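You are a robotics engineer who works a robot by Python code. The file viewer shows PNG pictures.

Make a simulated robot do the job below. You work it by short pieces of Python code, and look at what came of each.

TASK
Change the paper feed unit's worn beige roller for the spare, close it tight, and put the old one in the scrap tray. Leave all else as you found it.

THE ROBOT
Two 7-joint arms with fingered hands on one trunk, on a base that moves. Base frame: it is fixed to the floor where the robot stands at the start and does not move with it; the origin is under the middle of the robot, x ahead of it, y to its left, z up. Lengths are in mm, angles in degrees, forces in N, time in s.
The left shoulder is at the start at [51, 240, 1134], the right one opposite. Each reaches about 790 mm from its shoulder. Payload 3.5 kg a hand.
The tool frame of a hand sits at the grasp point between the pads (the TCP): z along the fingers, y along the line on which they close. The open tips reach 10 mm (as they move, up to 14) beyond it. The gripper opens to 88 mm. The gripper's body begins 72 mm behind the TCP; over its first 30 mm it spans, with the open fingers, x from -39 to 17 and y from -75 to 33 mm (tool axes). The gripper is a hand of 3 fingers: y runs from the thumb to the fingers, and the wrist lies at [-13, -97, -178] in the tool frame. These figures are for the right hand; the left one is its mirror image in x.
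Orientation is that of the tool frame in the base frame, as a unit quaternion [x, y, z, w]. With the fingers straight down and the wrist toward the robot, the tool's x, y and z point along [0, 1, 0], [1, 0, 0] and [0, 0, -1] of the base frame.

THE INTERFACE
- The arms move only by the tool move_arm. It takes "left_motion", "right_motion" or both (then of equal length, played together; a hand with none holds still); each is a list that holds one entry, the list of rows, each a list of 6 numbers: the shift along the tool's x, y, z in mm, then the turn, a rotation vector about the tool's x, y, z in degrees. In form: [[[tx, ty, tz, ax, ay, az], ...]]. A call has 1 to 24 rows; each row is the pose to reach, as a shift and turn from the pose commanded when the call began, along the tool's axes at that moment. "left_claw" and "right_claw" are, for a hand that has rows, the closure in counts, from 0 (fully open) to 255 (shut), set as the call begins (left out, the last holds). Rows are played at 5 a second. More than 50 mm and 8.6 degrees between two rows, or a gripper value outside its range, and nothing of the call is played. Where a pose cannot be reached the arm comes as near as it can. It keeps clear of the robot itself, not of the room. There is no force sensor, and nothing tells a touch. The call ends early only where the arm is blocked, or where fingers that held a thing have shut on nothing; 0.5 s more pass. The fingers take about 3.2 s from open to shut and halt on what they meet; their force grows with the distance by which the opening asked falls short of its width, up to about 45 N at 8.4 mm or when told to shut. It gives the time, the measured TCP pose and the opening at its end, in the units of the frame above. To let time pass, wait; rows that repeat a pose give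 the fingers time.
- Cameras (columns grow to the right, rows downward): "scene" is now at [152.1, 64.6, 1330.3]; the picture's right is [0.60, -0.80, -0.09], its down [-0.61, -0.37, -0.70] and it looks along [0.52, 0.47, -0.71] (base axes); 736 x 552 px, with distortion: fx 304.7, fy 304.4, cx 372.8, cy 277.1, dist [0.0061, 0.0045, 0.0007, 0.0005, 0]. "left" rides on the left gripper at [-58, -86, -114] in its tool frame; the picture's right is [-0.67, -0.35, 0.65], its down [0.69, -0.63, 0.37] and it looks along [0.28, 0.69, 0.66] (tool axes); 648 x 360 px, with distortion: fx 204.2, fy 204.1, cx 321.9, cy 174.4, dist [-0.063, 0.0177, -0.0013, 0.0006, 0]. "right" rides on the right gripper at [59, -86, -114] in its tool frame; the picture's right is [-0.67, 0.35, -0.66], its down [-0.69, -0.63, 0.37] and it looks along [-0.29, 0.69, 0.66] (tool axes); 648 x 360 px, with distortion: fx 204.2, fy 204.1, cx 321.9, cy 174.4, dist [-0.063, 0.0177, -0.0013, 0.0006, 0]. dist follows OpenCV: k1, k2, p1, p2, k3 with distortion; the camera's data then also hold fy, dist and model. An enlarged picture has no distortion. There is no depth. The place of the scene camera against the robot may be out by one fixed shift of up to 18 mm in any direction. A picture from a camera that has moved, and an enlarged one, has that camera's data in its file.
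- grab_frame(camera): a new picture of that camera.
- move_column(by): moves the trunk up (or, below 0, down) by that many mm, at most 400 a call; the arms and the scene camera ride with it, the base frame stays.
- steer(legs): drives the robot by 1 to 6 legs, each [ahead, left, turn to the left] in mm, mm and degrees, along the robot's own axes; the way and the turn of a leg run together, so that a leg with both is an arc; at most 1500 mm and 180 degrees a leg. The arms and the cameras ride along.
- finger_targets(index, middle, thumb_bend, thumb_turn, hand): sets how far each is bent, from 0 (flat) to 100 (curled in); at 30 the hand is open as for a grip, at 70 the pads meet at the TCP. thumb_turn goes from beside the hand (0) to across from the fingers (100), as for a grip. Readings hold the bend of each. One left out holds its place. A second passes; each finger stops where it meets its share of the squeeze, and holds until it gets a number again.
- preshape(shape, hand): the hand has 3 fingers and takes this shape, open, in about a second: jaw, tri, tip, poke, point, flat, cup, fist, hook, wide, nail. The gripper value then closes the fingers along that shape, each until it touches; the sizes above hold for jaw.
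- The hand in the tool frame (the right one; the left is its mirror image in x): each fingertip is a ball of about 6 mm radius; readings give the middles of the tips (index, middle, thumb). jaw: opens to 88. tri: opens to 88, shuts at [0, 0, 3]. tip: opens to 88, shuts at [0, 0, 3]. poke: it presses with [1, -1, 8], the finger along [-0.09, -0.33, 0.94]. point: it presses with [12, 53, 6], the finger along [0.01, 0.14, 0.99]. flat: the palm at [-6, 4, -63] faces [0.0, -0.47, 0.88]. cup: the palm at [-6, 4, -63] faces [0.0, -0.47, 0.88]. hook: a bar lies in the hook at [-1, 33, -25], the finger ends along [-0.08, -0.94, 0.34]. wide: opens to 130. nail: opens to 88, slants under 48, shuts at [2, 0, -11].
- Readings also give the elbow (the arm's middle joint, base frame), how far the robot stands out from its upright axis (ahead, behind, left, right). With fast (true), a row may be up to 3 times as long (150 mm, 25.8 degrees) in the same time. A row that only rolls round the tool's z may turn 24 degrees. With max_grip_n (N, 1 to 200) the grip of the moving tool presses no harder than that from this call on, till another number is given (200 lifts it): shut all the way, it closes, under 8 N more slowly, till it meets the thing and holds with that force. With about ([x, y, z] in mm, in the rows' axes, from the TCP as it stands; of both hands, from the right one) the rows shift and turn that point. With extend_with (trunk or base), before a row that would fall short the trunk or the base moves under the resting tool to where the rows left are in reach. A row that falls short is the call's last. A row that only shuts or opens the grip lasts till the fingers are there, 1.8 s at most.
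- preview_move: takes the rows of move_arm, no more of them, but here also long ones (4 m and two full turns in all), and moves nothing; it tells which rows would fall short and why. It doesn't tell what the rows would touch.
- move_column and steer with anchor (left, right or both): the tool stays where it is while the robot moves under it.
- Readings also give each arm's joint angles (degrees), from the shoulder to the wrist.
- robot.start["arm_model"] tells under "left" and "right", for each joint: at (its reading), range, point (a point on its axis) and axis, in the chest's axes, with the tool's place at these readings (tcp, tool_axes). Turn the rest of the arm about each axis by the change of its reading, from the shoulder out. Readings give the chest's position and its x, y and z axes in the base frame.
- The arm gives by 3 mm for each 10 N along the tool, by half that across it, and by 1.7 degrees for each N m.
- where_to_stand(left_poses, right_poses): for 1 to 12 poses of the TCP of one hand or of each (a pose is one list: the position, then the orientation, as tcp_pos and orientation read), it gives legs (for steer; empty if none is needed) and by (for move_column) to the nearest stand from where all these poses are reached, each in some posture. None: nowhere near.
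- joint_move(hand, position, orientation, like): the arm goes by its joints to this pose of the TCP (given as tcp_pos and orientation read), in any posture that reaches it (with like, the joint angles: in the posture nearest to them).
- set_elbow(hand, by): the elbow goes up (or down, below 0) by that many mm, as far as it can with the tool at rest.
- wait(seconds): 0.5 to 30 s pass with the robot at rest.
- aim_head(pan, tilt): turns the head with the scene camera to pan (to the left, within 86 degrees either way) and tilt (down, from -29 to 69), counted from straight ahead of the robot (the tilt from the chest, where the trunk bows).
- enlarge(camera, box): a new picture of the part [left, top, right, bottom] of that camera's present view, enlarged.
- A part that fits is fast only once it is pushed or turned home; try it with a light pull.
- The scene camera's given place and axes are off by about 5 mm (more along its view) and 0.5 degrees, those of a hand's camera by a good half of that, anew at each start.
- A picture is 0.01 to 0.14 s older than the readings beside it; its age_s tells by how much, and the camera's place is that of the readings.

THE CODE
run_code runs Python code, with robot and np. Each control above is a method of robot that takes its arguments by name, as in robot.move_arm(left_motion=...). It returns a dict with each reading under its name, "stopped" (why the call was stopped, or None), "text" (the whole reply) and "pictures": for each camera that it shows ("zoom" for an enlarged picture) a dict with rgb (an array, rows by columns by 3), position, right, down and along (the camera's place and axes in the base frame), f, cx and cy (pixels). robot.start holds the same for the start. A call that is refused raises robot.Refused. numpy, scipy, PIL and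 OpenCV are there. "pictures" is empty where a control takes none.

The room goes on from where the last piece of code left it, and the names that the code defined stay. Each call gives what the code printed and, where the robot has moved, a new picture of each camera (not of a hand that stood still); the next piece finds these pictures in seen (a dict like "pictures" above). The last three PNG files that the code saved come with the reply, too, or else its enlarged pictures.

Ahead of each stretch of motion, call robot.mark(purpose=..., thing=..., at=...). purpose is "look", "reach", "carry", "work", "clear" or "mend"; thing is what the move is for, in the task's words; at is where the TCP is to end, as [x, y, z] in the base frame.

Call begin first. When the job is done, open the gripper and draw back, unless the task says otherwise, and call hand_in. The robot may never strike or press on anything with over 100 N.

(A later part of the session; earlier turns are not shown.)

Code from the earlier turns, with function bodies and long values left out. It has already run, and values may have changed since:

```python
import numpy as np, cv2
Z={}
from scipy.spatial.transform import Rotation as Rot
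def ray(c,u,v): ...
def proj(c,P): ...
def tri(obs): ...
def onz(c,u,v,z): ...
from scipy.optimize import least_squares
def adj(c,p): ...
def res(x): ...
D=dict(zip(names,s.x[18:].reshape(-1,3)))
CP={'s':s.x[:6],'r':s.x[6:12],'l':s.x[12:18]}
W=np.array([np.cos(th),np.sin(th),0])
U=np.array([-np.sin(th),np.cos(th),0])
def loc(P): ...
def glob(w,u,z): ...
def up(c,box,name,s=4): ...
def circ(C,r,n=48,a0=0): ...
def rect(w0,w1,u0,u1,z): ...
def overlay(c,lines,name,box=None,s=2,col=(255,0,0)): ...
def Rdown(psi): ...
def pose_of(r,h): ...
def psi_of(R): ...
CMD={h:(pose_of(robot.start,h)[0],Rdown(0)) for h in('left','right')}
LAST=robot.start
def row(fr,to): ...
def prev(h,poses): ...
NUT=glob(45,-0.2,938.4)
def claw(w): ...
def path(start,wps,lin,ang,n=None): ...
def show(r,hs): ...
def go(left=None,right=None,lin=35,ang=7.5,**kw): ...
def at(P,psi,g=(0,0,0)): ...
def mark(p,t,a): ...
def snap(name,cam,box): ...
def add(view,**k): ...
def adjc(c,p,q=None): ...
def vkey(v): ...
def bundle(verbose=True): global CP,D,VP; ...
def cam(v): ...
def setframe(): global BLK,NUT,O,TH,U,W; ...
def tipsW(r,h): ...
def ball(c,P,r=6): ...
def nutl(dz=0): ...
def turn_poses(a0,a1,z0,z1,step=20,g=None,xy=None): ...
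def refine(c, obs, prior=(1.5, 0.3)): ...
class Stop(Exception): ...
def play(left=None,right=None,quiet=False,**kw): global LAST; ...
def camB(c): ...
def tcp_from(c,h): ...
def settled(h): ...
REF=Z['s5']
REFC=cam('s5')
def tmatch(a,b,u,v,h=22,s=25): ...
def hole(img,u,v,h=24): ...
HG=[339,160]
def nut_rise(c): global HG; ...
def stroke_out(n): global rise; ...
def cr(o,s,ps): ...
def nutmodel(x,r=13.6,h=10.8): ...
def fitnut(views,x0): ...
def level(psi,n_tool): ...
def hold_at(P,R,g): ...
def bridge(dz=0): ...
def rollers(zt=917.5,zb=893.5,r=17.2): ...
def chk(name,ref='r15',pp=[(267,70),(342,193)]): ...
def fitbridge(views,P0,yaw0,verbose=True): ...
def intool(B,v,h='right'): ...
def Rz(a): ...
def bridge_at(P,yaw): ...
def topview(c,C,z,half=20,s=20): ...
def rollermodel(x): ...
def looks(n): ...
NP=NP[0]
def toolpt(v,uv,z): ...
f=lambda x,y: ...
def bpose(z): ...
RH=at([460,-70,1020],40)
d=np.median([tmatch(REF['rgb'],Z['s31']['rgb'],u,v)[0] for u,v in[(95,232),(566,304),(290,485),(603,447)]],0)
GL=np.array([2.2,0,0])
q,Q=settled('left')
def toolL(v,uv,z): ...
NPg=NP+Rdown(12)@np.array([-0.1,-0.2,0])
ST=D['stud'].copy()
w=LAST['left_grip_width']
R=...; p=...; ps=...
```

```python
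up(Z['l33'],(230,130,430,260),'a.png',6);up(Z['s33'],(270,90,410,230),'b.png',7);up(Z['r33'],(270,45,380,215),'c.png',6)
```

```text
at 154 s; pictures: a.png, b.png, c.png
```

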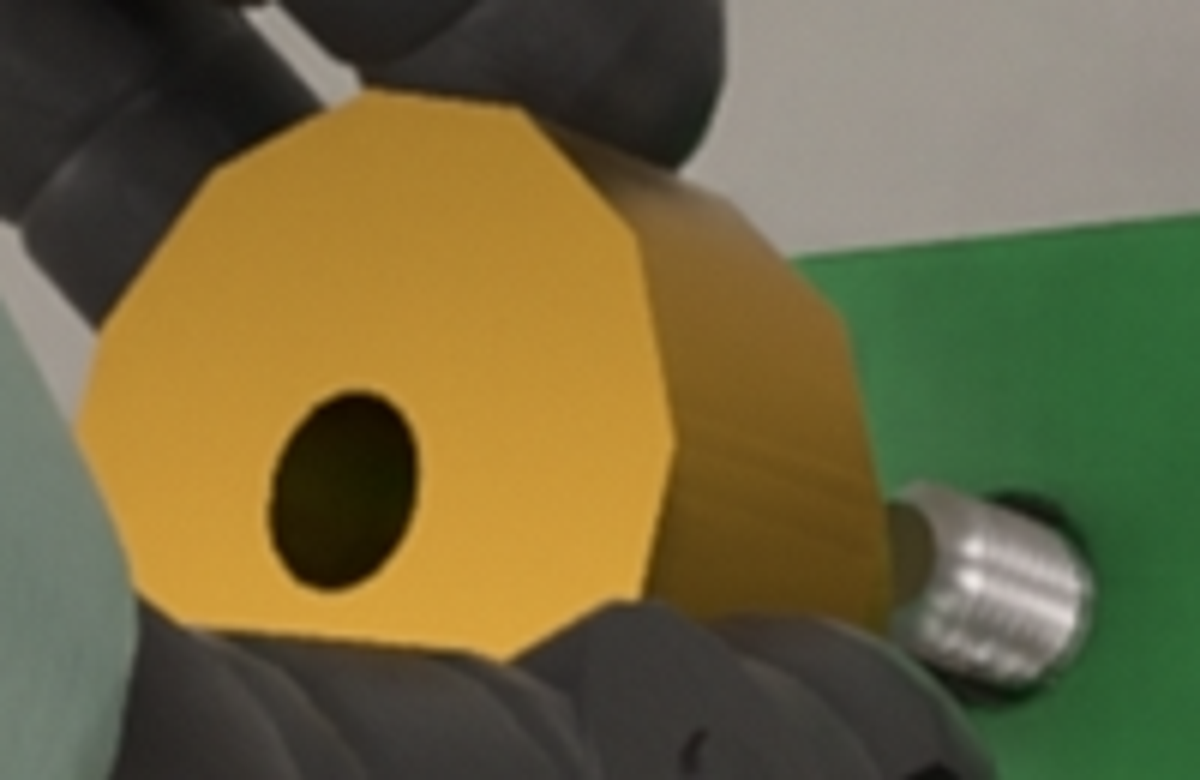

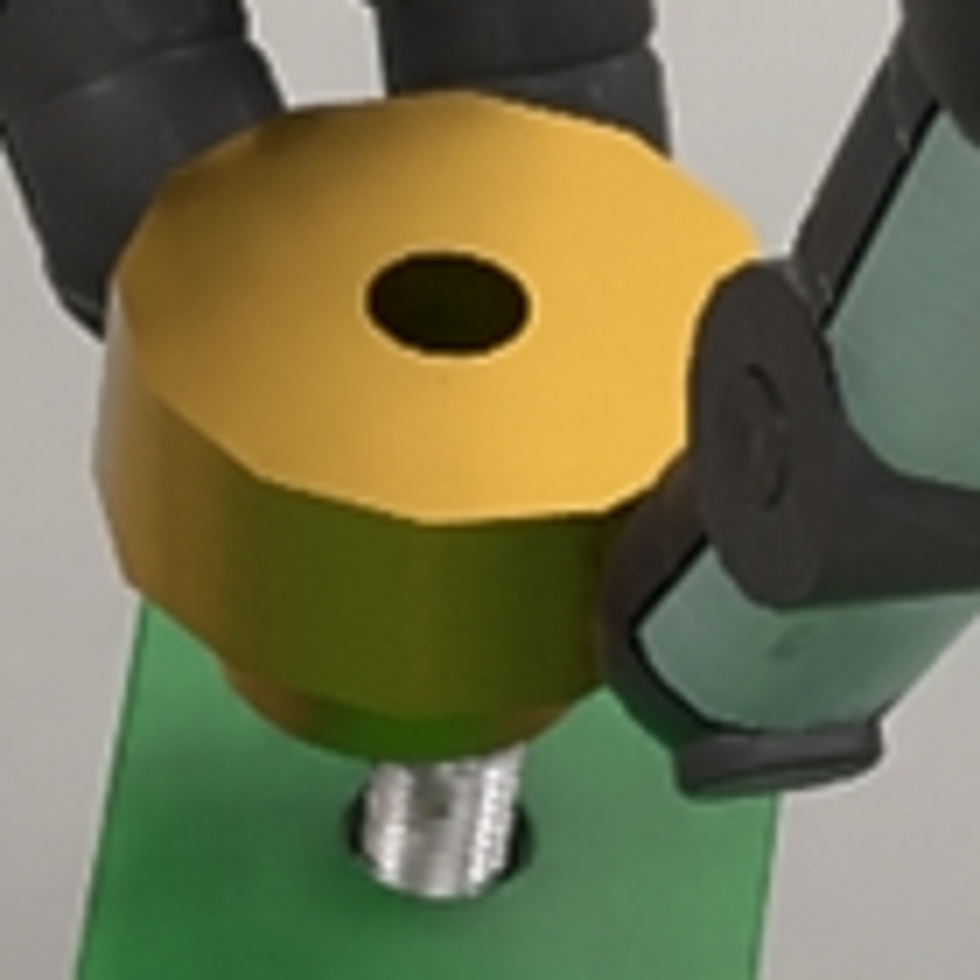

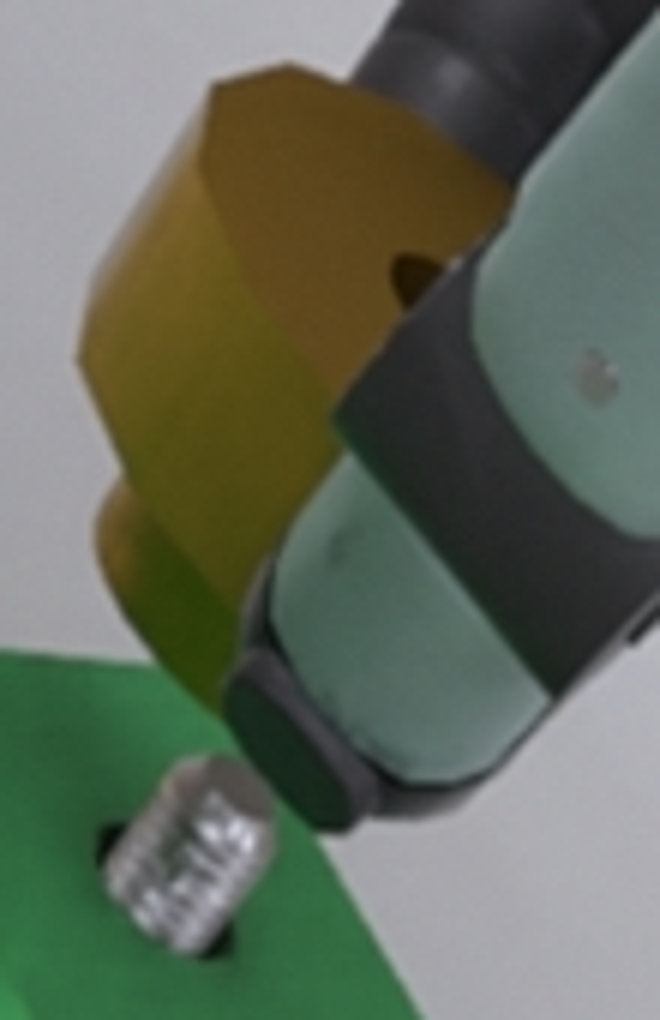

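```python
def sref(v):
    ob=[(k,np.array(uv)+tmatch(Z['s5']['rgb'],Z[v]['rgb'],int(uv[0]),int(uv[1]),h=hh,s=14)[0]) for k,uv,hh in[('scR',(603,447),16),('BL',(95,228),16),('BR',(566,302),16),('FL',(37,426),16),('FR',(556,527),8),('pinR',(469,326.5),7)]]
    return refine(cam(v),ob,(1,0.1))
cs_=sref('s33')
snap('l33w','left',[295,190,525,345])
print(proj(cam('l33w'),[D[k] for k in('pinL','pinM','pinR','scR','FR','BR','FL')]),proj(cam('l33'),D['stud']),proj(cam('r33'),[D[k] for k in('pinL','pinM','pinR','stud')]))
```

```text
refine [-0.13  0.12  0.11 -0.01  0.02 -0.05] rms 0.527905631622471
[[ 92.39 180.42]
 [174.82 195.56]
 [292.44 216.74]
 [500.86 230.17]
 [469.29 357.63]
 [423.    49.97]
 [ 98.53 243.49]] [[373.54 223.29]] [[ 97.08  30.99]
 [176.07 167.7 ]
 [255.08 304.9 ]
 [300.9  171.62]]
at 154 s; pictures: 269_zoom.png
```

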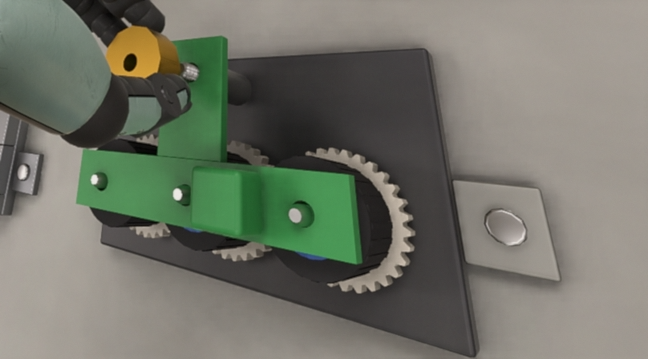

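```python
def same_pose(c,v):
    d=dict(Z[v])
    for k in('position','right','down','along'): d[k]=c[k]
    return d
cw=refine(cam('l33w'),[('pinL',(95.5,180.5)),('pinM',(177.5,195)),('pinR',(295,215.5)),('scR',(504,227)),('FR',(473,355)),('BR',(426,49)),('FL',(101,242))],(1,0.1))
cl=same_pose(cw,'l33');print(proj(cl,D['stud']))
cr_=refine(cam('r33'),[('pinL',(107.5,36)),('pinM',(186,172)),('pinR',(265.5,308.5)),('stud',(310,175.5))],(1.5,0.1))
a=lambda ps:cr((230,130),6,ps);b=lambda ps:cr((270,90),7,ps);c=lambda ps:cr((270,45),6,ps)
V=[(cl,a([(344,490)])[0],a([(75,435),(100,332),(215,168),(370,90),(524,108),(636,233),(674,445)])[1:],a([(724,197),(843,320),(888,520)])),
(cs_,b([(448,304)])[0],b([(113,280),(162,180),(290,113),(455,90),(618,125),(745,215),(607,513),(430,523),(258,478)]),b([(93,465),(127,580)])),
(cr_,None,c([(212,86),(288,63),(200,158)]),c([(77,358)]))]
P0=tri([(cl,*V[0][1]),(cs_,*V[1][1])]);print(P0)
C,nn,ang=fitnut(V,P0[0]);print('top',loc(C),'bottom',loc(C-18.8*nn),'tilt',np.degrees(np.arccos(nn[2])),'stud',loc(D['stud']))
p,R=CMD['left'];print('in cmd tool',R.T@(C-p),R.T@nn)
def nutlines(C,nn,ang):
    ax=np.cross([0,0,1],nn);R=Rot.from_rotvec(ax).as_matrix()
    return [C+circ([0,0,z],r,n,ang)@R.T for z,r,n in((0,13.45,12),(-10.8,13.45,12),(-18.8,7.8,40),(0,3.2,30))]
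overlay(cs_,nutlines(C,nn,ang),'b.png',(270,90,410,230),6);overlay(cr_,nutlines(C,nn,ang),'c.png',(270,45,400,215),5);
```

```text
refine [-0.9   0.18 -0.23 -0.02 -0.01  0.12] rms 0.5857250433356587
[[378.15 221.69]]
refine [-2.14 -0.46 -0.81  0.02 -0.06  0.01] rms 0.22056068142835483
(array([556.74, 192.47, 958.5 ]), array([0.06, 0.06]))
nut fit [556.77 192.53 958.49  -1.24  -0.4   22.36  13.53  10.88] rms 0.5794006960080563
top [ 40.66   3.24 958.49] bottom [ 40.66   2.81 939.69] tilt 1.3039060436334045 stud [ 44.04   0.01 932.68]
in cmd tool [ 6.66 -0.63 -0.49] [ 0.02  0.01 -1.  ]
at 154 s; pictures: b.png, c.png
```

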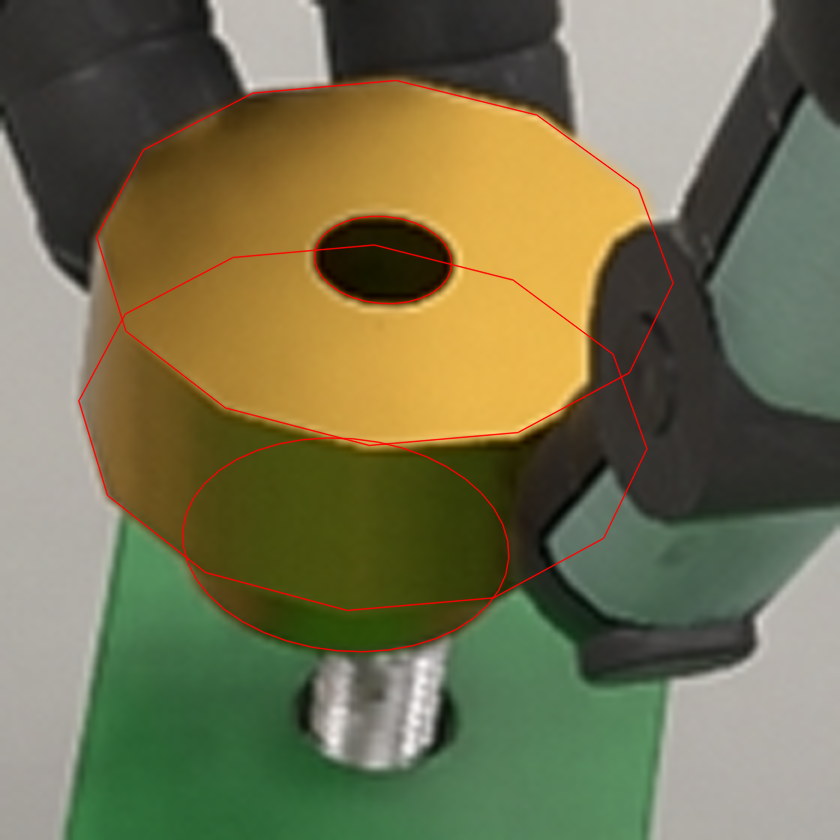

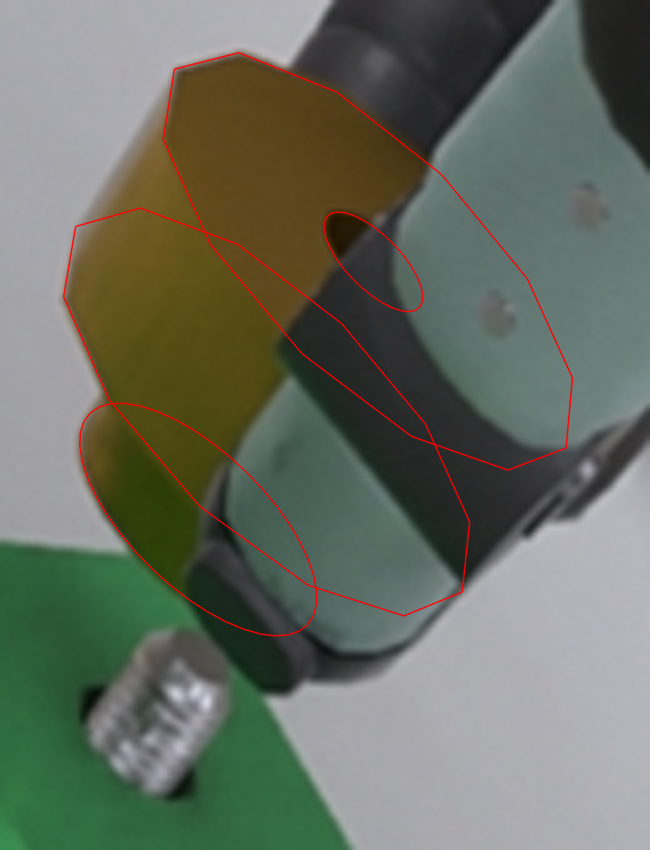

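```python
p,R=CMD['left'];gN=R.T@(C-p)+R.T@((-18.8*nn)*[1,1,0]);print(gN)
ST=glob(43.9,0,0)
play(left=[at([ST[0],ST[1],z],55,gN) for z in(955,952.5)],quiet=True)
snap('l34','left',[290,165,380,255]);snap('s34','scene',[410,235,534,328]);snap('r34','right',[250,35,320,95])
def rref(v):
    ob=[(k,np.array(uv)+tmatch(Z['r33']['rgb'],Z[v]['rgb'],int(uv[0]),int(uv[1])+4,h=10,s=18)[0]) for k,uv in[('pinL',(107.5,36)),('pinM',(186,172)),('pinR',(265.5,308.5))]]
    return refine(cam(v),ob,(1.5,0.1))
cs_=sref('s34');cr_=rref('r34')
hs=hole(Z['s34']['rgb'],343,141)[0];d=tmatch(Z['r33']['rgb'],Z['r34']['rgb'],305,72,h=20,s=40)[0]
hr=proj(refine(cam('r33'),[('pinL',(107.5,36)),('pinM',(186,172)),('pinR',(265.5,308.5))],(1.5,0.1)),C)[0]+d
P,e=tri([(cs_,*hs),(cr_,*hr)]);print(hs,d,loc(P),e,'slip',tmatch(Z['l33']['rgb'],Z['l34']['rgb'],287,211,h=22)[0])
```

```text
[ 6.32 -0.88 -0.49]
refine [-0.06  0.09  0.14 -0.01  0.02 -0.06] rms 0.530646385807033
refine [-2.1  -0.55 -0.66  0.02 -0.06  0.01] rms 0.26145357288179444
refine [-2.14 -0.44 -0.85  0.02 -0.06  0.01] rms 0.25331446253424783
[340.97 141.28] [ 2.77 27.62] [ 44.78   0.76 952.12] [0.02 0.02] slip [-0.01  0.02]
at 155 s; pictures: scene, left, 271_zoom.png, 272_zoom.png, 273_zoom.png
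```

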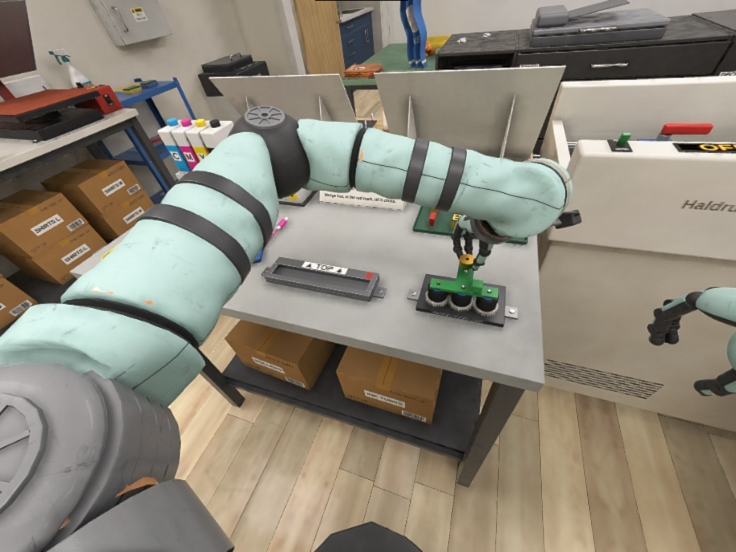

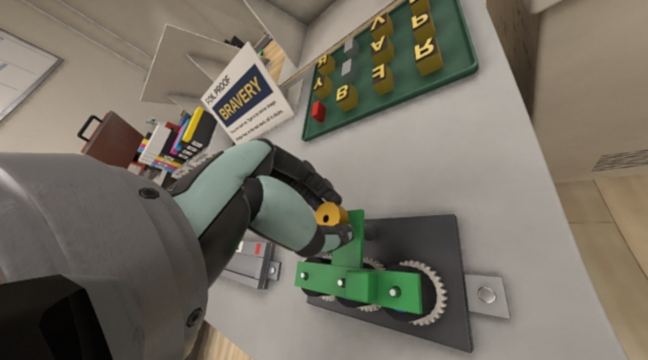

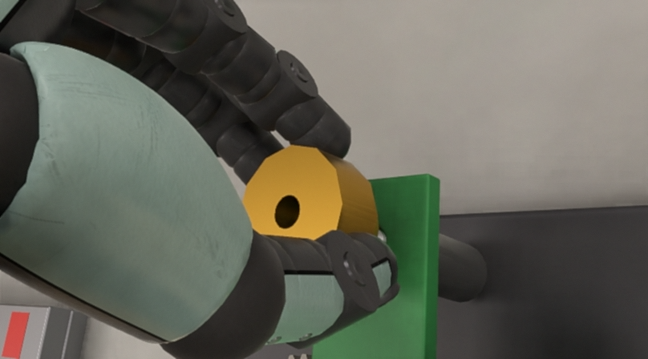

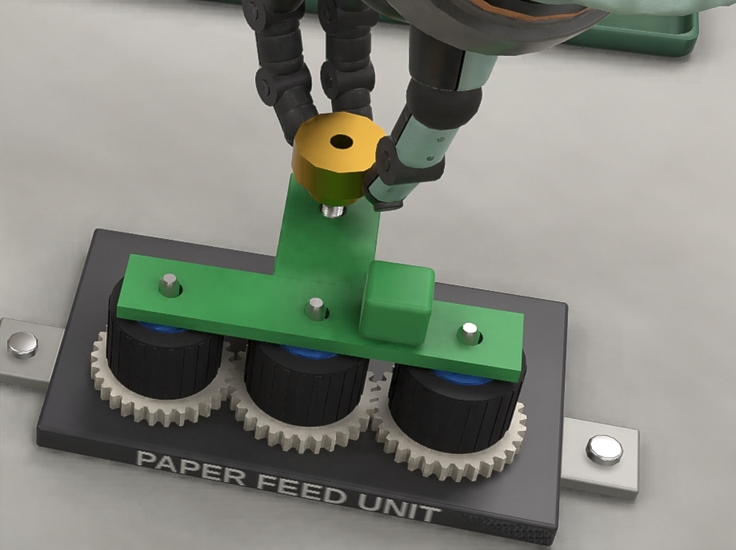

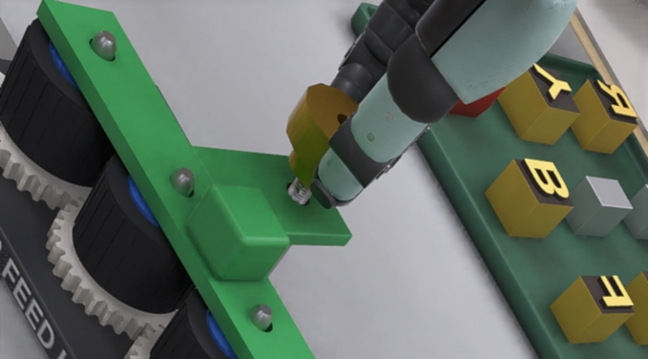

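```python
STc=ST-0.7*W-0.3*U
play(left=[at([STc[0],STc[1],z],55,gN) for z in(951.5,950,948.3)],quiet=True)
def nutlook(n):
    snap('l%d'%n,'left',[290,165,380,255]);snap('s%d'%n,'scene',[410,235,534,328]);snap('r%d'%n,'right',[250,35,320,95])
NUT0=np.array([560.29,190.43,943.61])
def nut_rise(c):
    global HG
    d=np.median([tmatch(REF['rgb'],c['rgb'],u,v)[0] for u,v in[(95,232),(566,304),(290,485),(603,447)]],0)
    p,a=hole(c['rgb'],*(np.array(HG)+d));p=p-d;HG=p
    o,e=ray(REFC,*p);t=(NUT0[:2]-o[:2])@e[:2]/(e[:2]@e[:2]);Q=o+t*e
    return round(float(Q[2]-NUT0[2]),2),round(float((Q-NUT0)@U),2),int(a)
nutlook(35);HG=[341,148]
print(nut_rise(Z['s35']))
cs_=sref('s35');cr_=rref('r35')
hs=hole(Z['s35']['rgb'],342,150)[0];d=tmatch(Z['r33']['rgb'],Z['r35']['rgb'],305,72,h=20,s=50)[0]
hr0=proj(refine(cam('r33'),[('pinL',(107.5,36)),('pinM',(186,172)),('pinR',(265.5,308.5))],(1.5,0.1)),C)[0]
P,e=tri([(cs_,*hs),(cr_,*(hr0+d))]);print(hs,d,loc(P),e,'slip',tmatch(Z['l33']['rgb'],Z['l35']['rgb'],287,211,h=22)[0])
```

```text
(4.05, 0.02, 253)
refine [-0.07  0.02  0.14 -0.02  0.02 -0.07] rms 0.5984510144971831
refine [-2.16 -0.5  -0.69  0.02 -0.06  0.01] rms 0.2389357439538594
refine [-2.14 -0.44 -0.85  0.02 -0.06  0.01] rms 0.25331446253424783
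[340.57 152.75] [-5.12 38.21] [ 44.33   0.07 948.29] [0.08 0.08] slip [ 1.05 -3.93]
at 156 s; pictures: scene, left, 276_zoom.png, 277_zoom.png, 278_zoom.png
```

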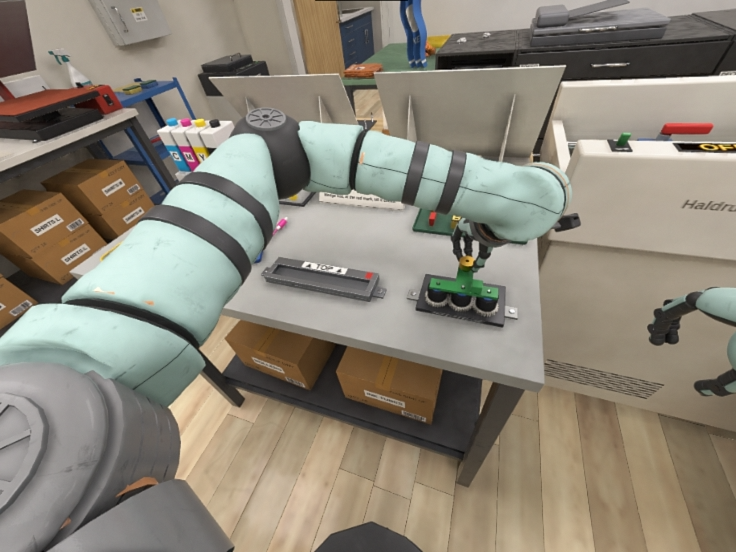

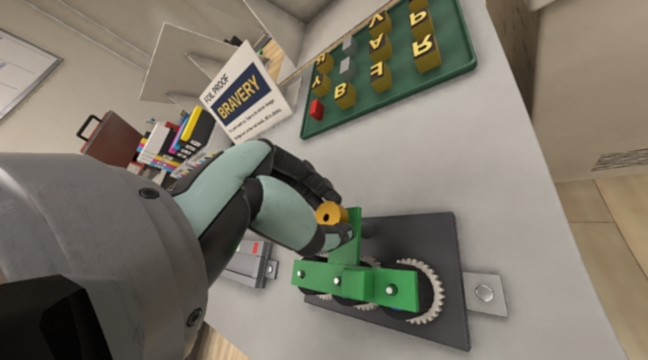

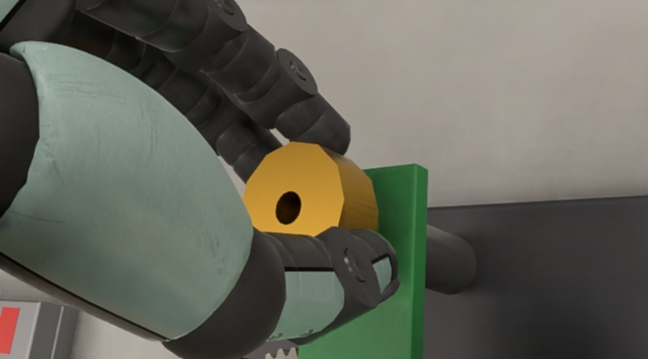

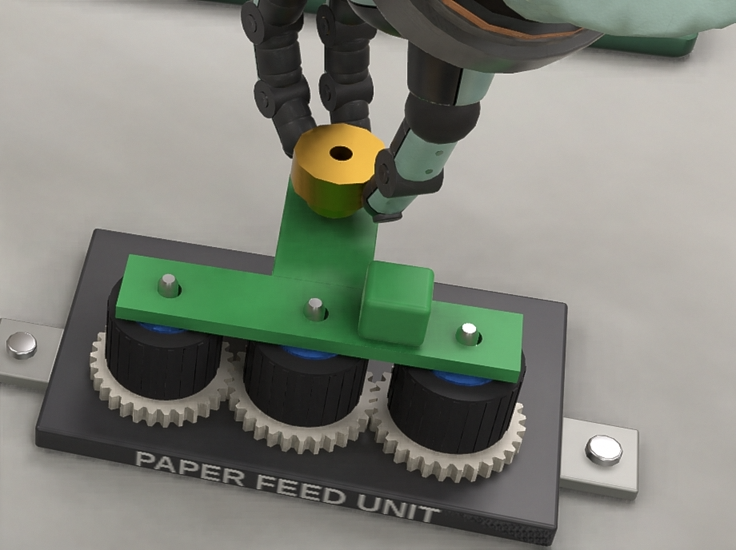

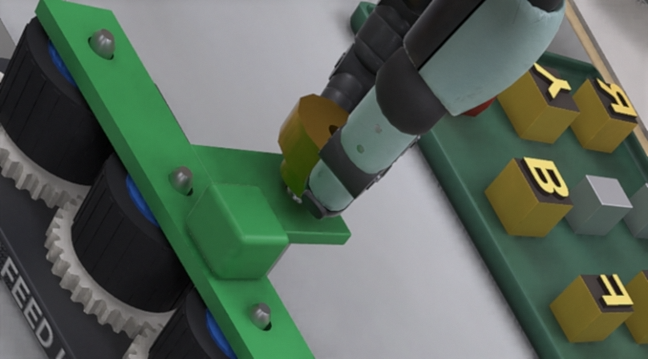

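```python
gt=toolL('l35',(288,207),0.0);print(gt)
g=np.array([(gt[0]+gN[0])/2,(gt[1]+gN[1])/2,0])
p,R=CMD['left'];ax=p+R@g;print(ax,NUT)
ps=turn_poses(55,-110,p[2]-0.5,p[2]-1.3,step=11.1,g=g,xy=ax)
t=prev('left',ps);print(t)
if 'every row' in t:
    mark('work','screw the thumb nut tight',ps[-1][0])
    play(left=ps);nutlook(36);print(nut_rise(Z['s36']))
```

```text
[ 5.57 -0.7   0.  ]
[560.67 189.85 947.81] [560.56 190.42 944.78]
every row is in reach
left fingertips at the last pose, as now bent (base frame): [[546.0, 182.0, 944.0], [559.0, 173.0, 944.0], [560.0, 207.0, 945.0]]
t 159.5 stopped None
left tcp [553.8 191.4 947.3] loc [ 37.49   3.12 947.3 ] psi -110.1 z [  0.04   0.23 -57.3 ] err [-1.01  0.27  0.79] w 17.1 tips [[-5.3, 11.0, 3.6], [8.6, 15.2, 2.8], [-1.2, -17.2, 2.4]] q [77.9, 52.2, -56.8, 67.5, 150.7, -105.8, -46.7]
(2.9, -3.34, 679)
at 159 s; pictures: scene, left, 282_zoom.png, 283_zoom.png, 284_zoom.png
```

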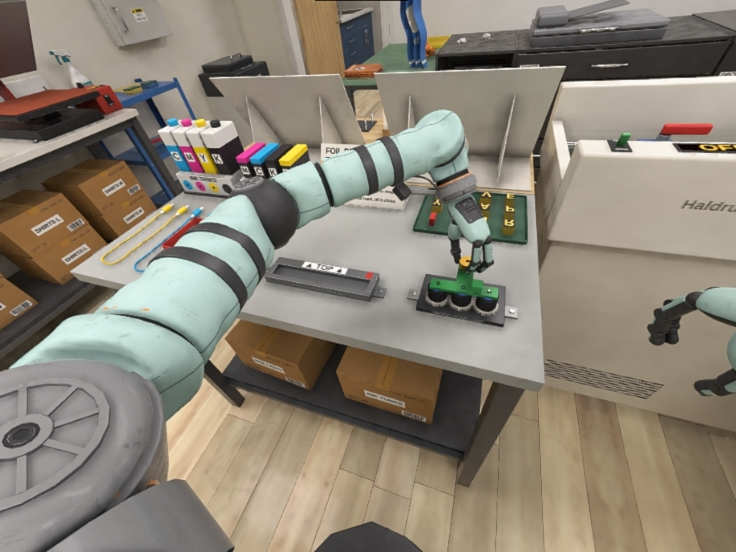

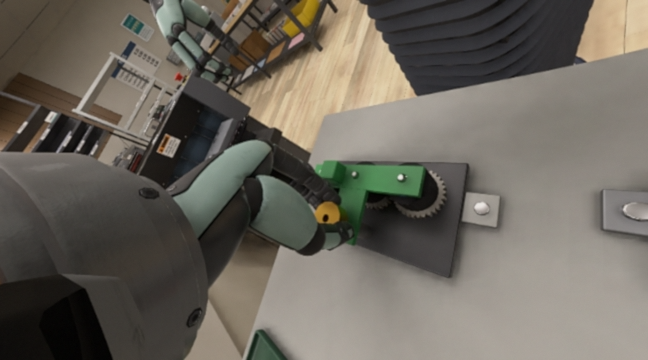

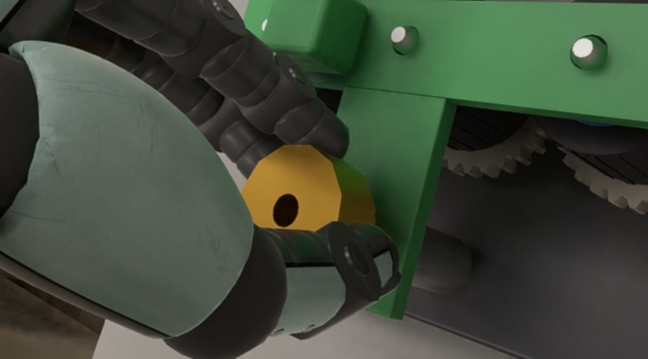

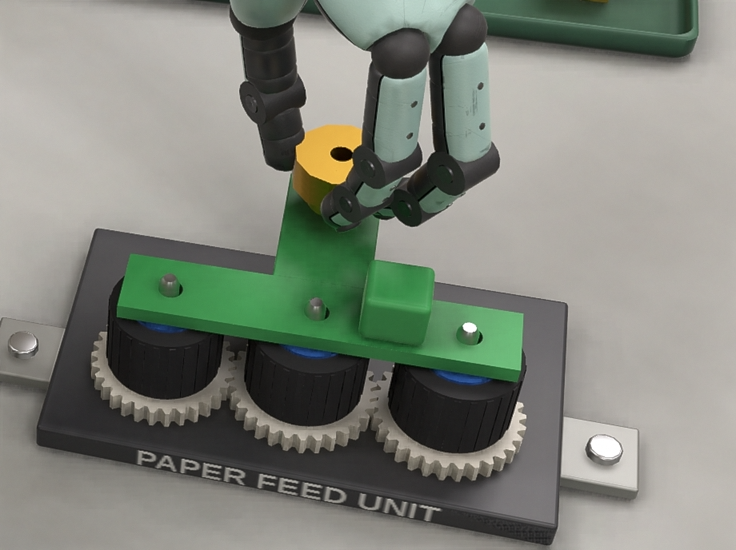

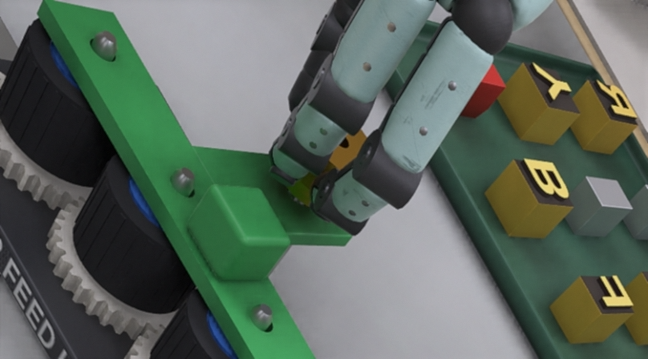

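```python
GL=np.array([0.8,0,0]);AX=np.array([560.2,190.3]);rise=3.6
def regrip(n,force=12,a1=55):
    global rise
    p,R=CMD['left'];a0=psi_of(R);z=942.0+rise
    ps=[CMD['left']]
    if np.linalg.norm((p-at([*AX,z],a0,GL)[0])[:2])>0.3:
        a0+=7;ps.append(at([*AX,z],a0,GL));z0=z
    else: z0=p[2]
    play(left=ps+turn_poses(a0,a1,z0,z,step=16.6,xy=AX),left_claw=claw(33),quiet=True)
    q=nut_rise(snap('s_i%d'%n,'scene',[410,235,534,328]))
    r=play(left=[CMD['left']],left_claw=255,max_grip_n=force,quiet=True)
    snap('l_i%da'%n,'left',[290,165,380,255])
    print(n,'rise before stroke',q,'w',r['left_grip_width'],r['left_fingertips']);d=rise-q[0];rise=q[0];return d,q
def stroke_in(n,a1=-110,step=12):
    p,R=CMD['left'];a0=psi_of(R)
    r=play(left=turn_poses(a0,a1,p[2],p[2]-abs(a1-a0)/360,step=step,xy=AX),quiet=True)
    snap('l_i%db'%n,'left',[290,165,380,255])
    print('   after: w',r['left_grip_width'],r['left_fingertips'],'psi %.1f'%psi_of(pose_of(r,'left')[1]),r['left_joint angles']);return r['left_grip_width']
HG=[340,152]
for n in range(2,5):
    d,q=regrip(n)
    if abs(q[1])>0.6 or (n>2 and not 0.2<d<0.8): break
    if not 15<stroke_in(n)<24: break
```

```text
2 rise before stroke (3.38, -0.08, 260) w 18.2 [[-4.9, 14.8, 4.0], [8.6, 14.1, 3.4], [0.1, -17.0, 1.4]]
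   after: w 18.4 [[-4.9, 14.8, 4.0], [9.5, 13.4, 3.0], [0.1, -17.0, 1.4]] psi -110.0 [78.4, 51.5, -57.4, 65.7, 151.0, -105.4, -47.9]
3 rise before stroke (2.97, -0.05, 254) w 19.8 [[-4.4, 15.5, 2.9], [9.5, 13.9, 2.2], [-0.1, -17.0, 2.1]]
   after: w 19.0 [[-3.7, 15.3, 3.6], [10.4, 12.7, 2.5], [1.4, -17.7, 2.4]] psi -110.4 [79.5, 51.7, -59.4, 65.3, 152.2, -105.0, -48.9]
4 rise before stroke (2.59, -0.12, 262) w 21.1 [[-6.0, 16.3, 2.8], [8.7, 14.5, 3.1], [0.3, -16.5, 1.8]]
   after: w 17.6 [[-5.9, 14.2, 2.3], [9.1, 14.9, 3.9], [0.1, -17.3, 2.5]] psi -110.3 [79.4, 51.9, -59.6, 65.5, 152.2, -104.4, -49.2]
at 184 s; pictures: scene, left, 299_zoom.png, 301_zoom.png, 303_zoom.png
```

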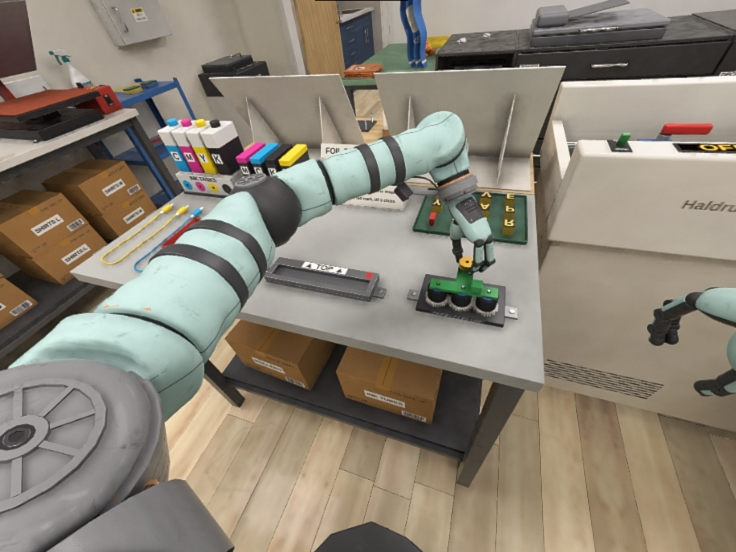

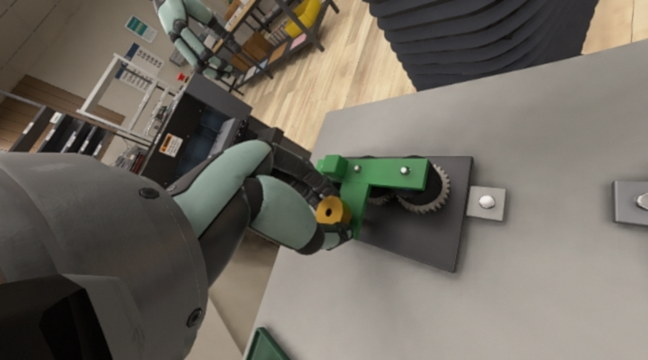

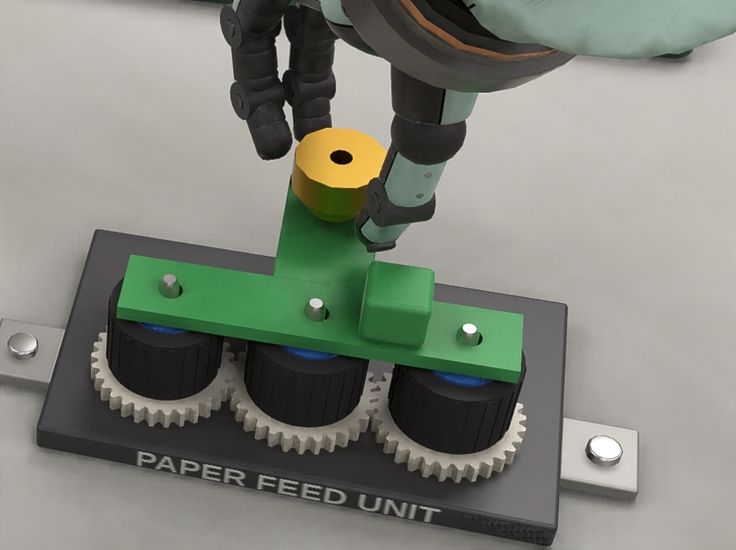

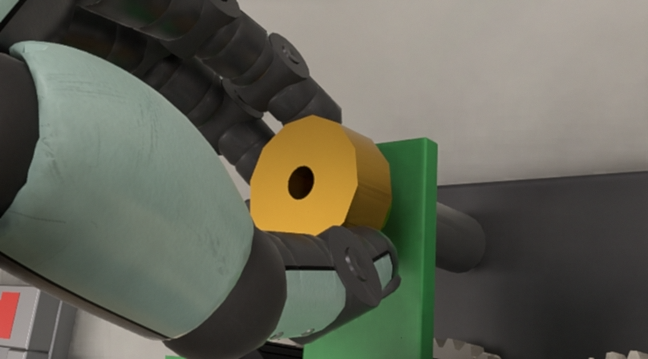

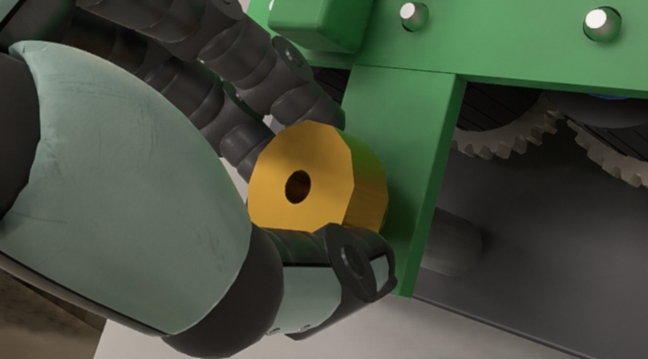

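```python
for n in range(5,11):
    d,q=regrip(n)
    if abs(q[1])>0.6 or not 0.15<d<0.8 or rise<0.55: break
    if not 15<stroke_in(n)<24: break
```

```text
5 rise before stroke (2.04, -0.01, 255) w 18.2 [[-4.7, 14.5, 4.2], [9.8, 13.8, 3.1], [0.4, -17.1, 1.9]]
   after: w 18.0 [[-4.0, 14.5, 2.9], [9.1, 13.5, 2.5], [0.4, -17.1, 1.9]] psi -110.4 [80.8, 52.6, -62.5, 65.6, 153.5, -102.9, -50.6]
6 rise before stroke (1.94, 0.2, 263) w 19.7 [[-4.8, 15.7, 4.4], [9.2, 13.6, 2.5], [-0.4, -16.3, 2.2]]
at 197 s; pictures: scene, left, 310_zoom.png, 312_zoom.png, 314_zoom.png
```

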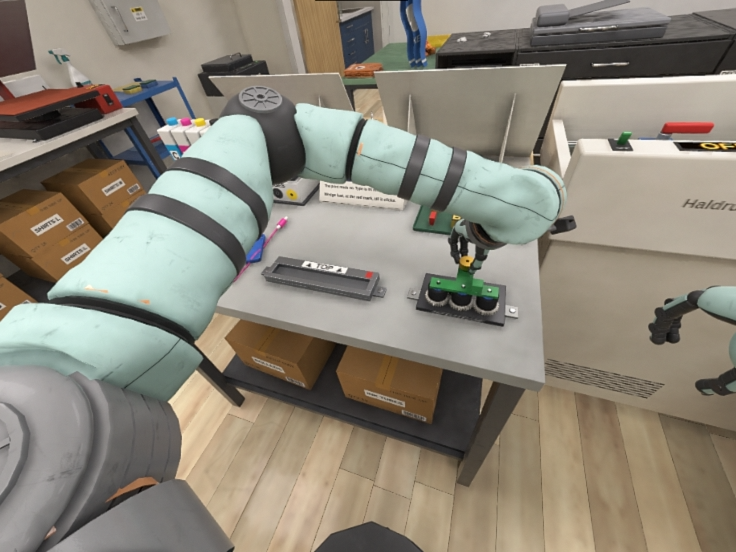

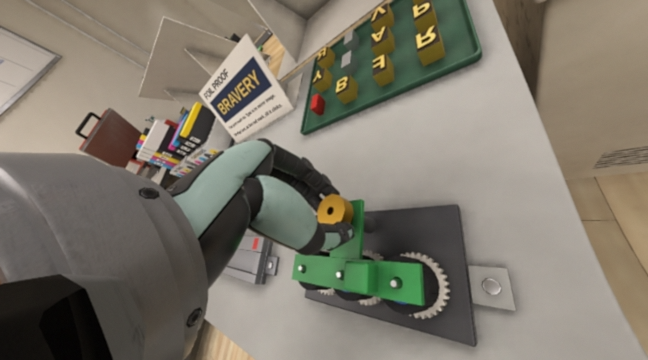

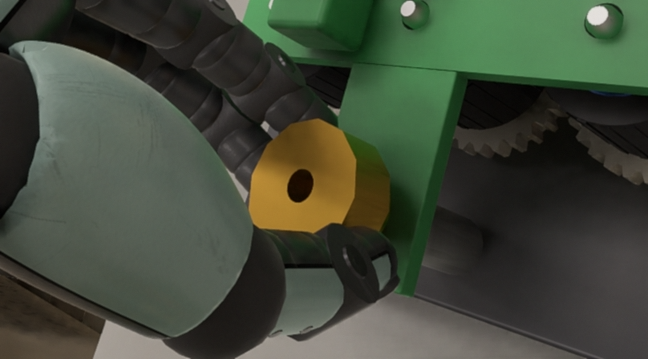

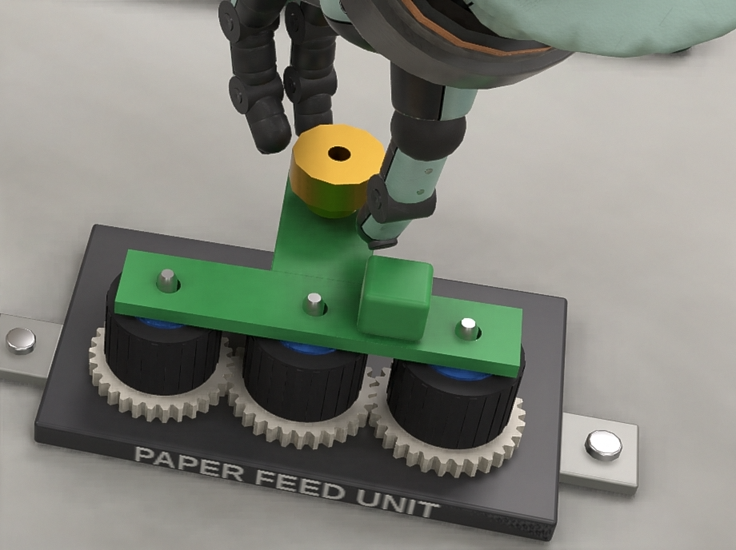

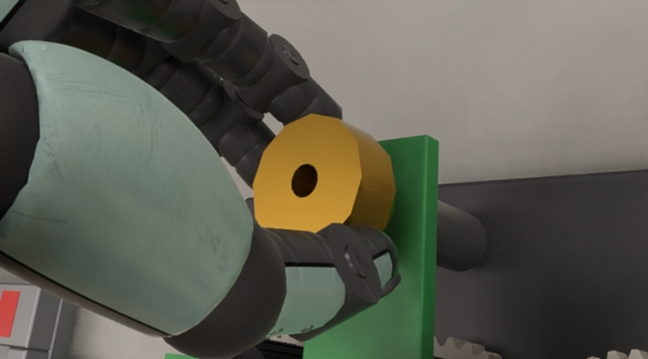

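```python
import io,contextlib
from scipy.ndimage import map_coordinates
def pin_c(img,u,v):
    u,v=int(round(u)),int(round(v));s=img[v-9:v+8,u-10:u+11].min(2).astype(float);m=(s>0.85*s.max()).astype(np.uint8)
    m=cv2.morphologyEx(m,cv2.MORPH_OPEN,np.ones((3,3),np.uint8));y,x=np.nonzero(m);return np.array([x.mean()+u-10,y.mean()+v-9])
FIX=[(95,232,D['BL']),(566,304,D['BR']),(290,485,None),(603,447,D['scR']),(37,428,D['FL']),(200,465,None),(400,510,None)]
def rise2(v):
    c0=cam('s5');c=cam(v);ob=[]
    for u,w,P in FIX:
        P=onz(c0,u,w,883 if P is None else P[2]);ob.append((P,np.array([u,w])+tmatch(Z['s5']['rgb'],Z[v]['rgb'],u,w,h=18,s=14)[0]))
    with contextlib.redirect_stdout(io.StringIO()): c=refine(c,ob,(1.5,0.1))
    g=proj(c,[NUT[0],NUT[1],946])[0];p,a=hole(Z[v]['rgb'],*g,h=18)
    o,e=ray(c,*p);t=(NUT[:2]-o[:2])@e[:2]/(e[:2]@e[:2]);Q=o+t*e;return round(Q[2],2),round((Q-NUT)@U,2),int(a)
def nut_angle(v,z=-2.5):
    c=adjc(Z[v],CP['l']);p,R=tcp_from(Z[v],'left');h,_=hole(c['rgb'],298,185,h=30)
    o,e=ray(c,*h);C=o+e*((z-(o-p)@R[:,2])/(e@R[:,2]))
    im=cv2.GaussianBlur(c['rgb'][:,:,0].astype(np.float32),(0,0),1.0);A=np.radians(np.arange(20,200,1.));rr=np.arange(11.8,14.8,0.04);out=[]
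    for a in A:
        q=proj(c,C+np.outer(rr,np.cos(a)*R[:,0]+np.sin(a)*R[:,1]));s=map_coordinates(im,q.T[::-1],order=3);out.append(rr[np.argmin(np.gradient(s))])
    M=np.stack([A*0+1,np.cos(A),np.sin(A),np.cos(2*A),np.sin(2*A),np.cos(12*A),np.sin(12*A)],1)
    k=least_squares(lambda k:M@k-out,[13.3,0,0,0,0,0,0],loss='cauchy',f_scale=0.1).x
    at_=np.degrees(np.arctan2(k[6],k[5]))/12
    return 'in hand %.1f world %.1f amp %.2f'%((90-at_)%30,(psi_of(R)+90-at_)%30,np.hypot(k[5],k[6]))
for v in['s5','s6','s7']+['s_o%d'%n for n in range(3,9)]+['s35']+['s_i%d'%n for n in range(2,7)]: print(v,rise2(v))
for n in range(2,7):
    for s in'ab':
        if 'l_i%d%s'%(n,s) in Z: print(n,s,nut_angle('l_i%d%s'%(n,s)))
print('orig',nut_angle('l3b'),'| l6',nut_angle('l6'))
```

```text
s5 (np.float64(945.43), np.float64(0.06), 262)
s6 (np.float64(945.41), np.float64(0.04), 253)
s7 (np.float64(945.83), np.float64(0.06), 253)
s_o3 (np.float64(946.38), np.float64(0.09), 259)
s_o4 (np.float64(946.76), np.float64(0.11), 257)
s_o5 (np.float64(947.22), np.float64(0.02), 256)
s_o6 (np.float64(947.63), np.float64(0.11), 256)
s_o7 (np.float64(947.97), np.float64(0.08), 260)
s_o8 (np.float64(948.51), np.float64(0.04), 259)
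s35 (np.float64(948.92), np.float64(-0.02), 254)
s_i2 (np.float64(948.4), np.float64(0.04), 260)
s_i3 (np.float64(947.94), np.float64(0.06), 254)
s_i4 (np.float64(947.45), np.float64(0.01), 262)
s_i5 (np.float64(947.06), np.float64(0.02), 255)
s_i6 (np.float64(946.65), np.float64(0.08), 263)
2 a in hand 18.2 world 13.1 amp 0.18
2 b in hand 20.8 world 0.9 amp 0.18
3 a in hand 4.9 world 0.0 amp 0.16
3 b in hand 3.9 world 13.7 amp 0.18
4 a in hand 18.5 world 13.6 amp 0.18
4 b in hand 20.8 world 0.8 amp 0.17
5 a in hand 5.1 world 0.2 amp 0.16
5 b in hand 11.1 world 20.9 amp 0.18
6 a in hand 23.2 world 18.3 amp 0.18
orig in hand 11.4 world 16.7 amp 0.18 | l6 in hand 24.5 world 4.8 amp 0.18
at 197 s; pictures: none, as the robot has not moved
```

```python
def regrip(n,force=12,a1=55):
    global rise
    p,R=CMD['left'];a0=psi_of(R);z=942.0+max(rise,0.4)
    play(left=[CMD['left']]+turn_poses(a0,a1,p[2],z,step=16.6,xy=AX),left_claw=claw(33),quiet=True)
    snap('s_i%d'%n,'scene',[410,235,534,328]);q=rise2('s_i%d'%n)
    r=play(left=[CMD['left']],left_claw=255,max_grip_n=force,quiet=True)
    snap('l_i%da'%n,'left',[290,165,380,255])
    d=rise-(q[0]-944.85);rise=q[0]-944.85
    print(n,'rise before stroke %.2f'%rise,q,'w',r['left_grip_width'],r['left_fingertips'],nut_angle('l_i%da'%n));return d,q
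rise=1.8
for n in range(6,9):
    w=stroke_in(n);print('   ',nut_angle('l_i%db'%n))
    if not 15<w<24: break
    d,q=regrip(n+1,force=12 if n<8 else 20)
    if abs(q[1])>0.6 or not 0.25<d<0.7 or rise<0.55: break
```

```text
after: w 19.0 [[-4.1, 14.6, 2.1], [8.2, 13.2, 3.2], [-0.9, -16.9, 2.1]] psi -110.3 [81.5, 52.9, -63.8, 65.6, 154.3, -102.1, -51.1]
    in hand 22.6 world 2.6 amp 0.18
7 rise before stroke 1.29 (np.float64(946.14), np.float64(0.12), 256) w 18.7 [[-5.0, 13.6, 4.1], [10.5, 13.6, 2.5], [-0.7, -17.4, 2.3]] in hand 7.7 world 3.1 amp 0.18
   after: w 16.9 [[-5.0, 13.6, 4.1], [8.8, 13.8, 2.6], [0.0, -17.1, 2.5]] psi -110.0 [81.6, 52.8, -64.5, 65.3, 154.4, -101.9, -51.4]
    in hand 7.4 world 17.5 amp 0.18
8 rise before stroke 0.87 (np.float64(945.72), np.float64(0.13), 260) w 18.8 [[-5.6, 14.9, 4.5], [9.6, 13.6, 2.6], [0.3, -17.8, 2.8]] in hand 22.2 world 17.1 amp 0.18
   after: w 18.4 [[-6.8, 15.1, 2.8], [9.6, 13.6, 2.6], [0.6, -16.8, 2.2]] psi -110.3 [81.7, 53.1, -65.0, 65.7, 154.5, -101.2, -52.2]
    in hand 23.3 world 3.1 amp 0.16
9 rise before stroke 0.34 (np.float64(945.19), np.float64(0.1), 260) w 19.1 [[-5.1, 16.3, 3.4], [9.9, 14.3, 2.4], [0.3, -15.4, 1.8]] in hand 6.8 world 2.1 amp 0.16
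at 222 s; pictures: scene, 329_zoom.png, 331_zoom.png, 333_zoom.png
```

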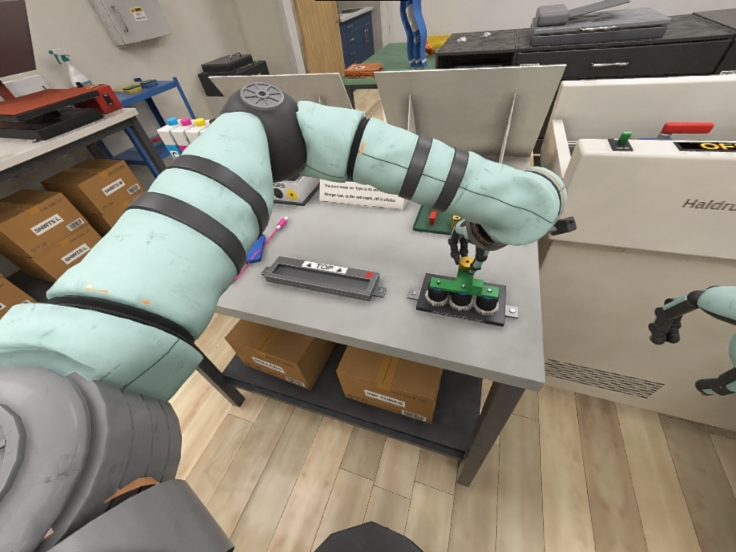

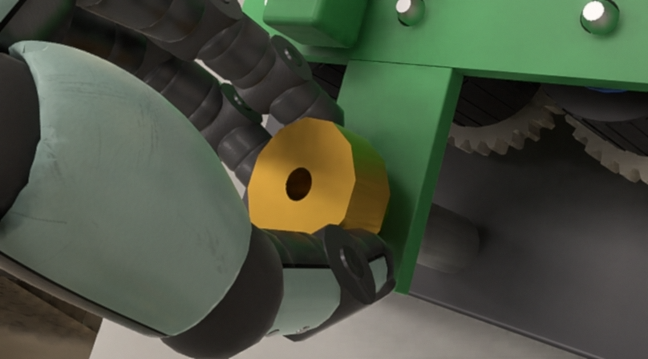

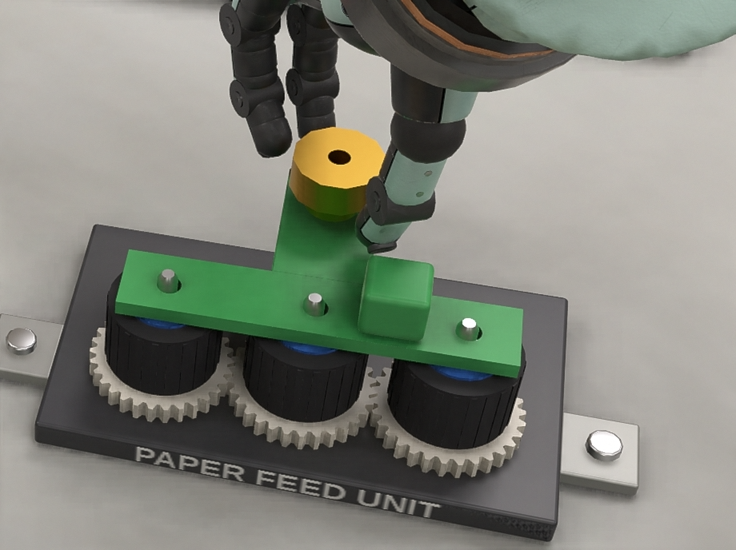

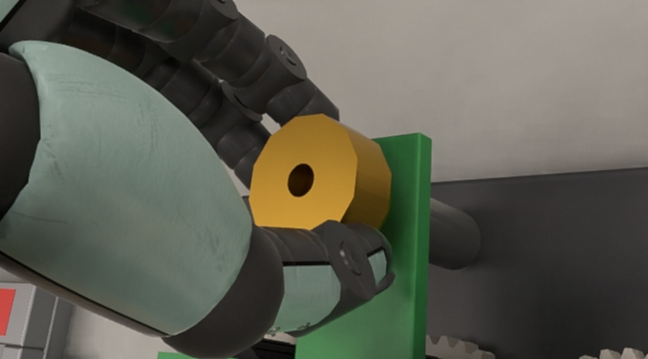

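```python
stroke_in(9,a1=-55,step=10);print(nut_angle('l_i9b'))
snap('s40','scene',[410,235,534,328]);print(rise2('s40'))
```

```text
after: w 15.5 [[-6.0, 15.9, 3.7], [9.9, 14.3, 2.4], [1.3, -14.7, 1.1]] psi -55.1 [81.7, 69.7, -72.9, 96.3, 115.6, -53.9, -0.7]
in hand 3.1 world 8.2 amp 0.15
(np.float64(944.94), np.float64(0.06), 259)
at 224 s; pictures: scene, left, 336_zoom.png, 337_zoom.png
```

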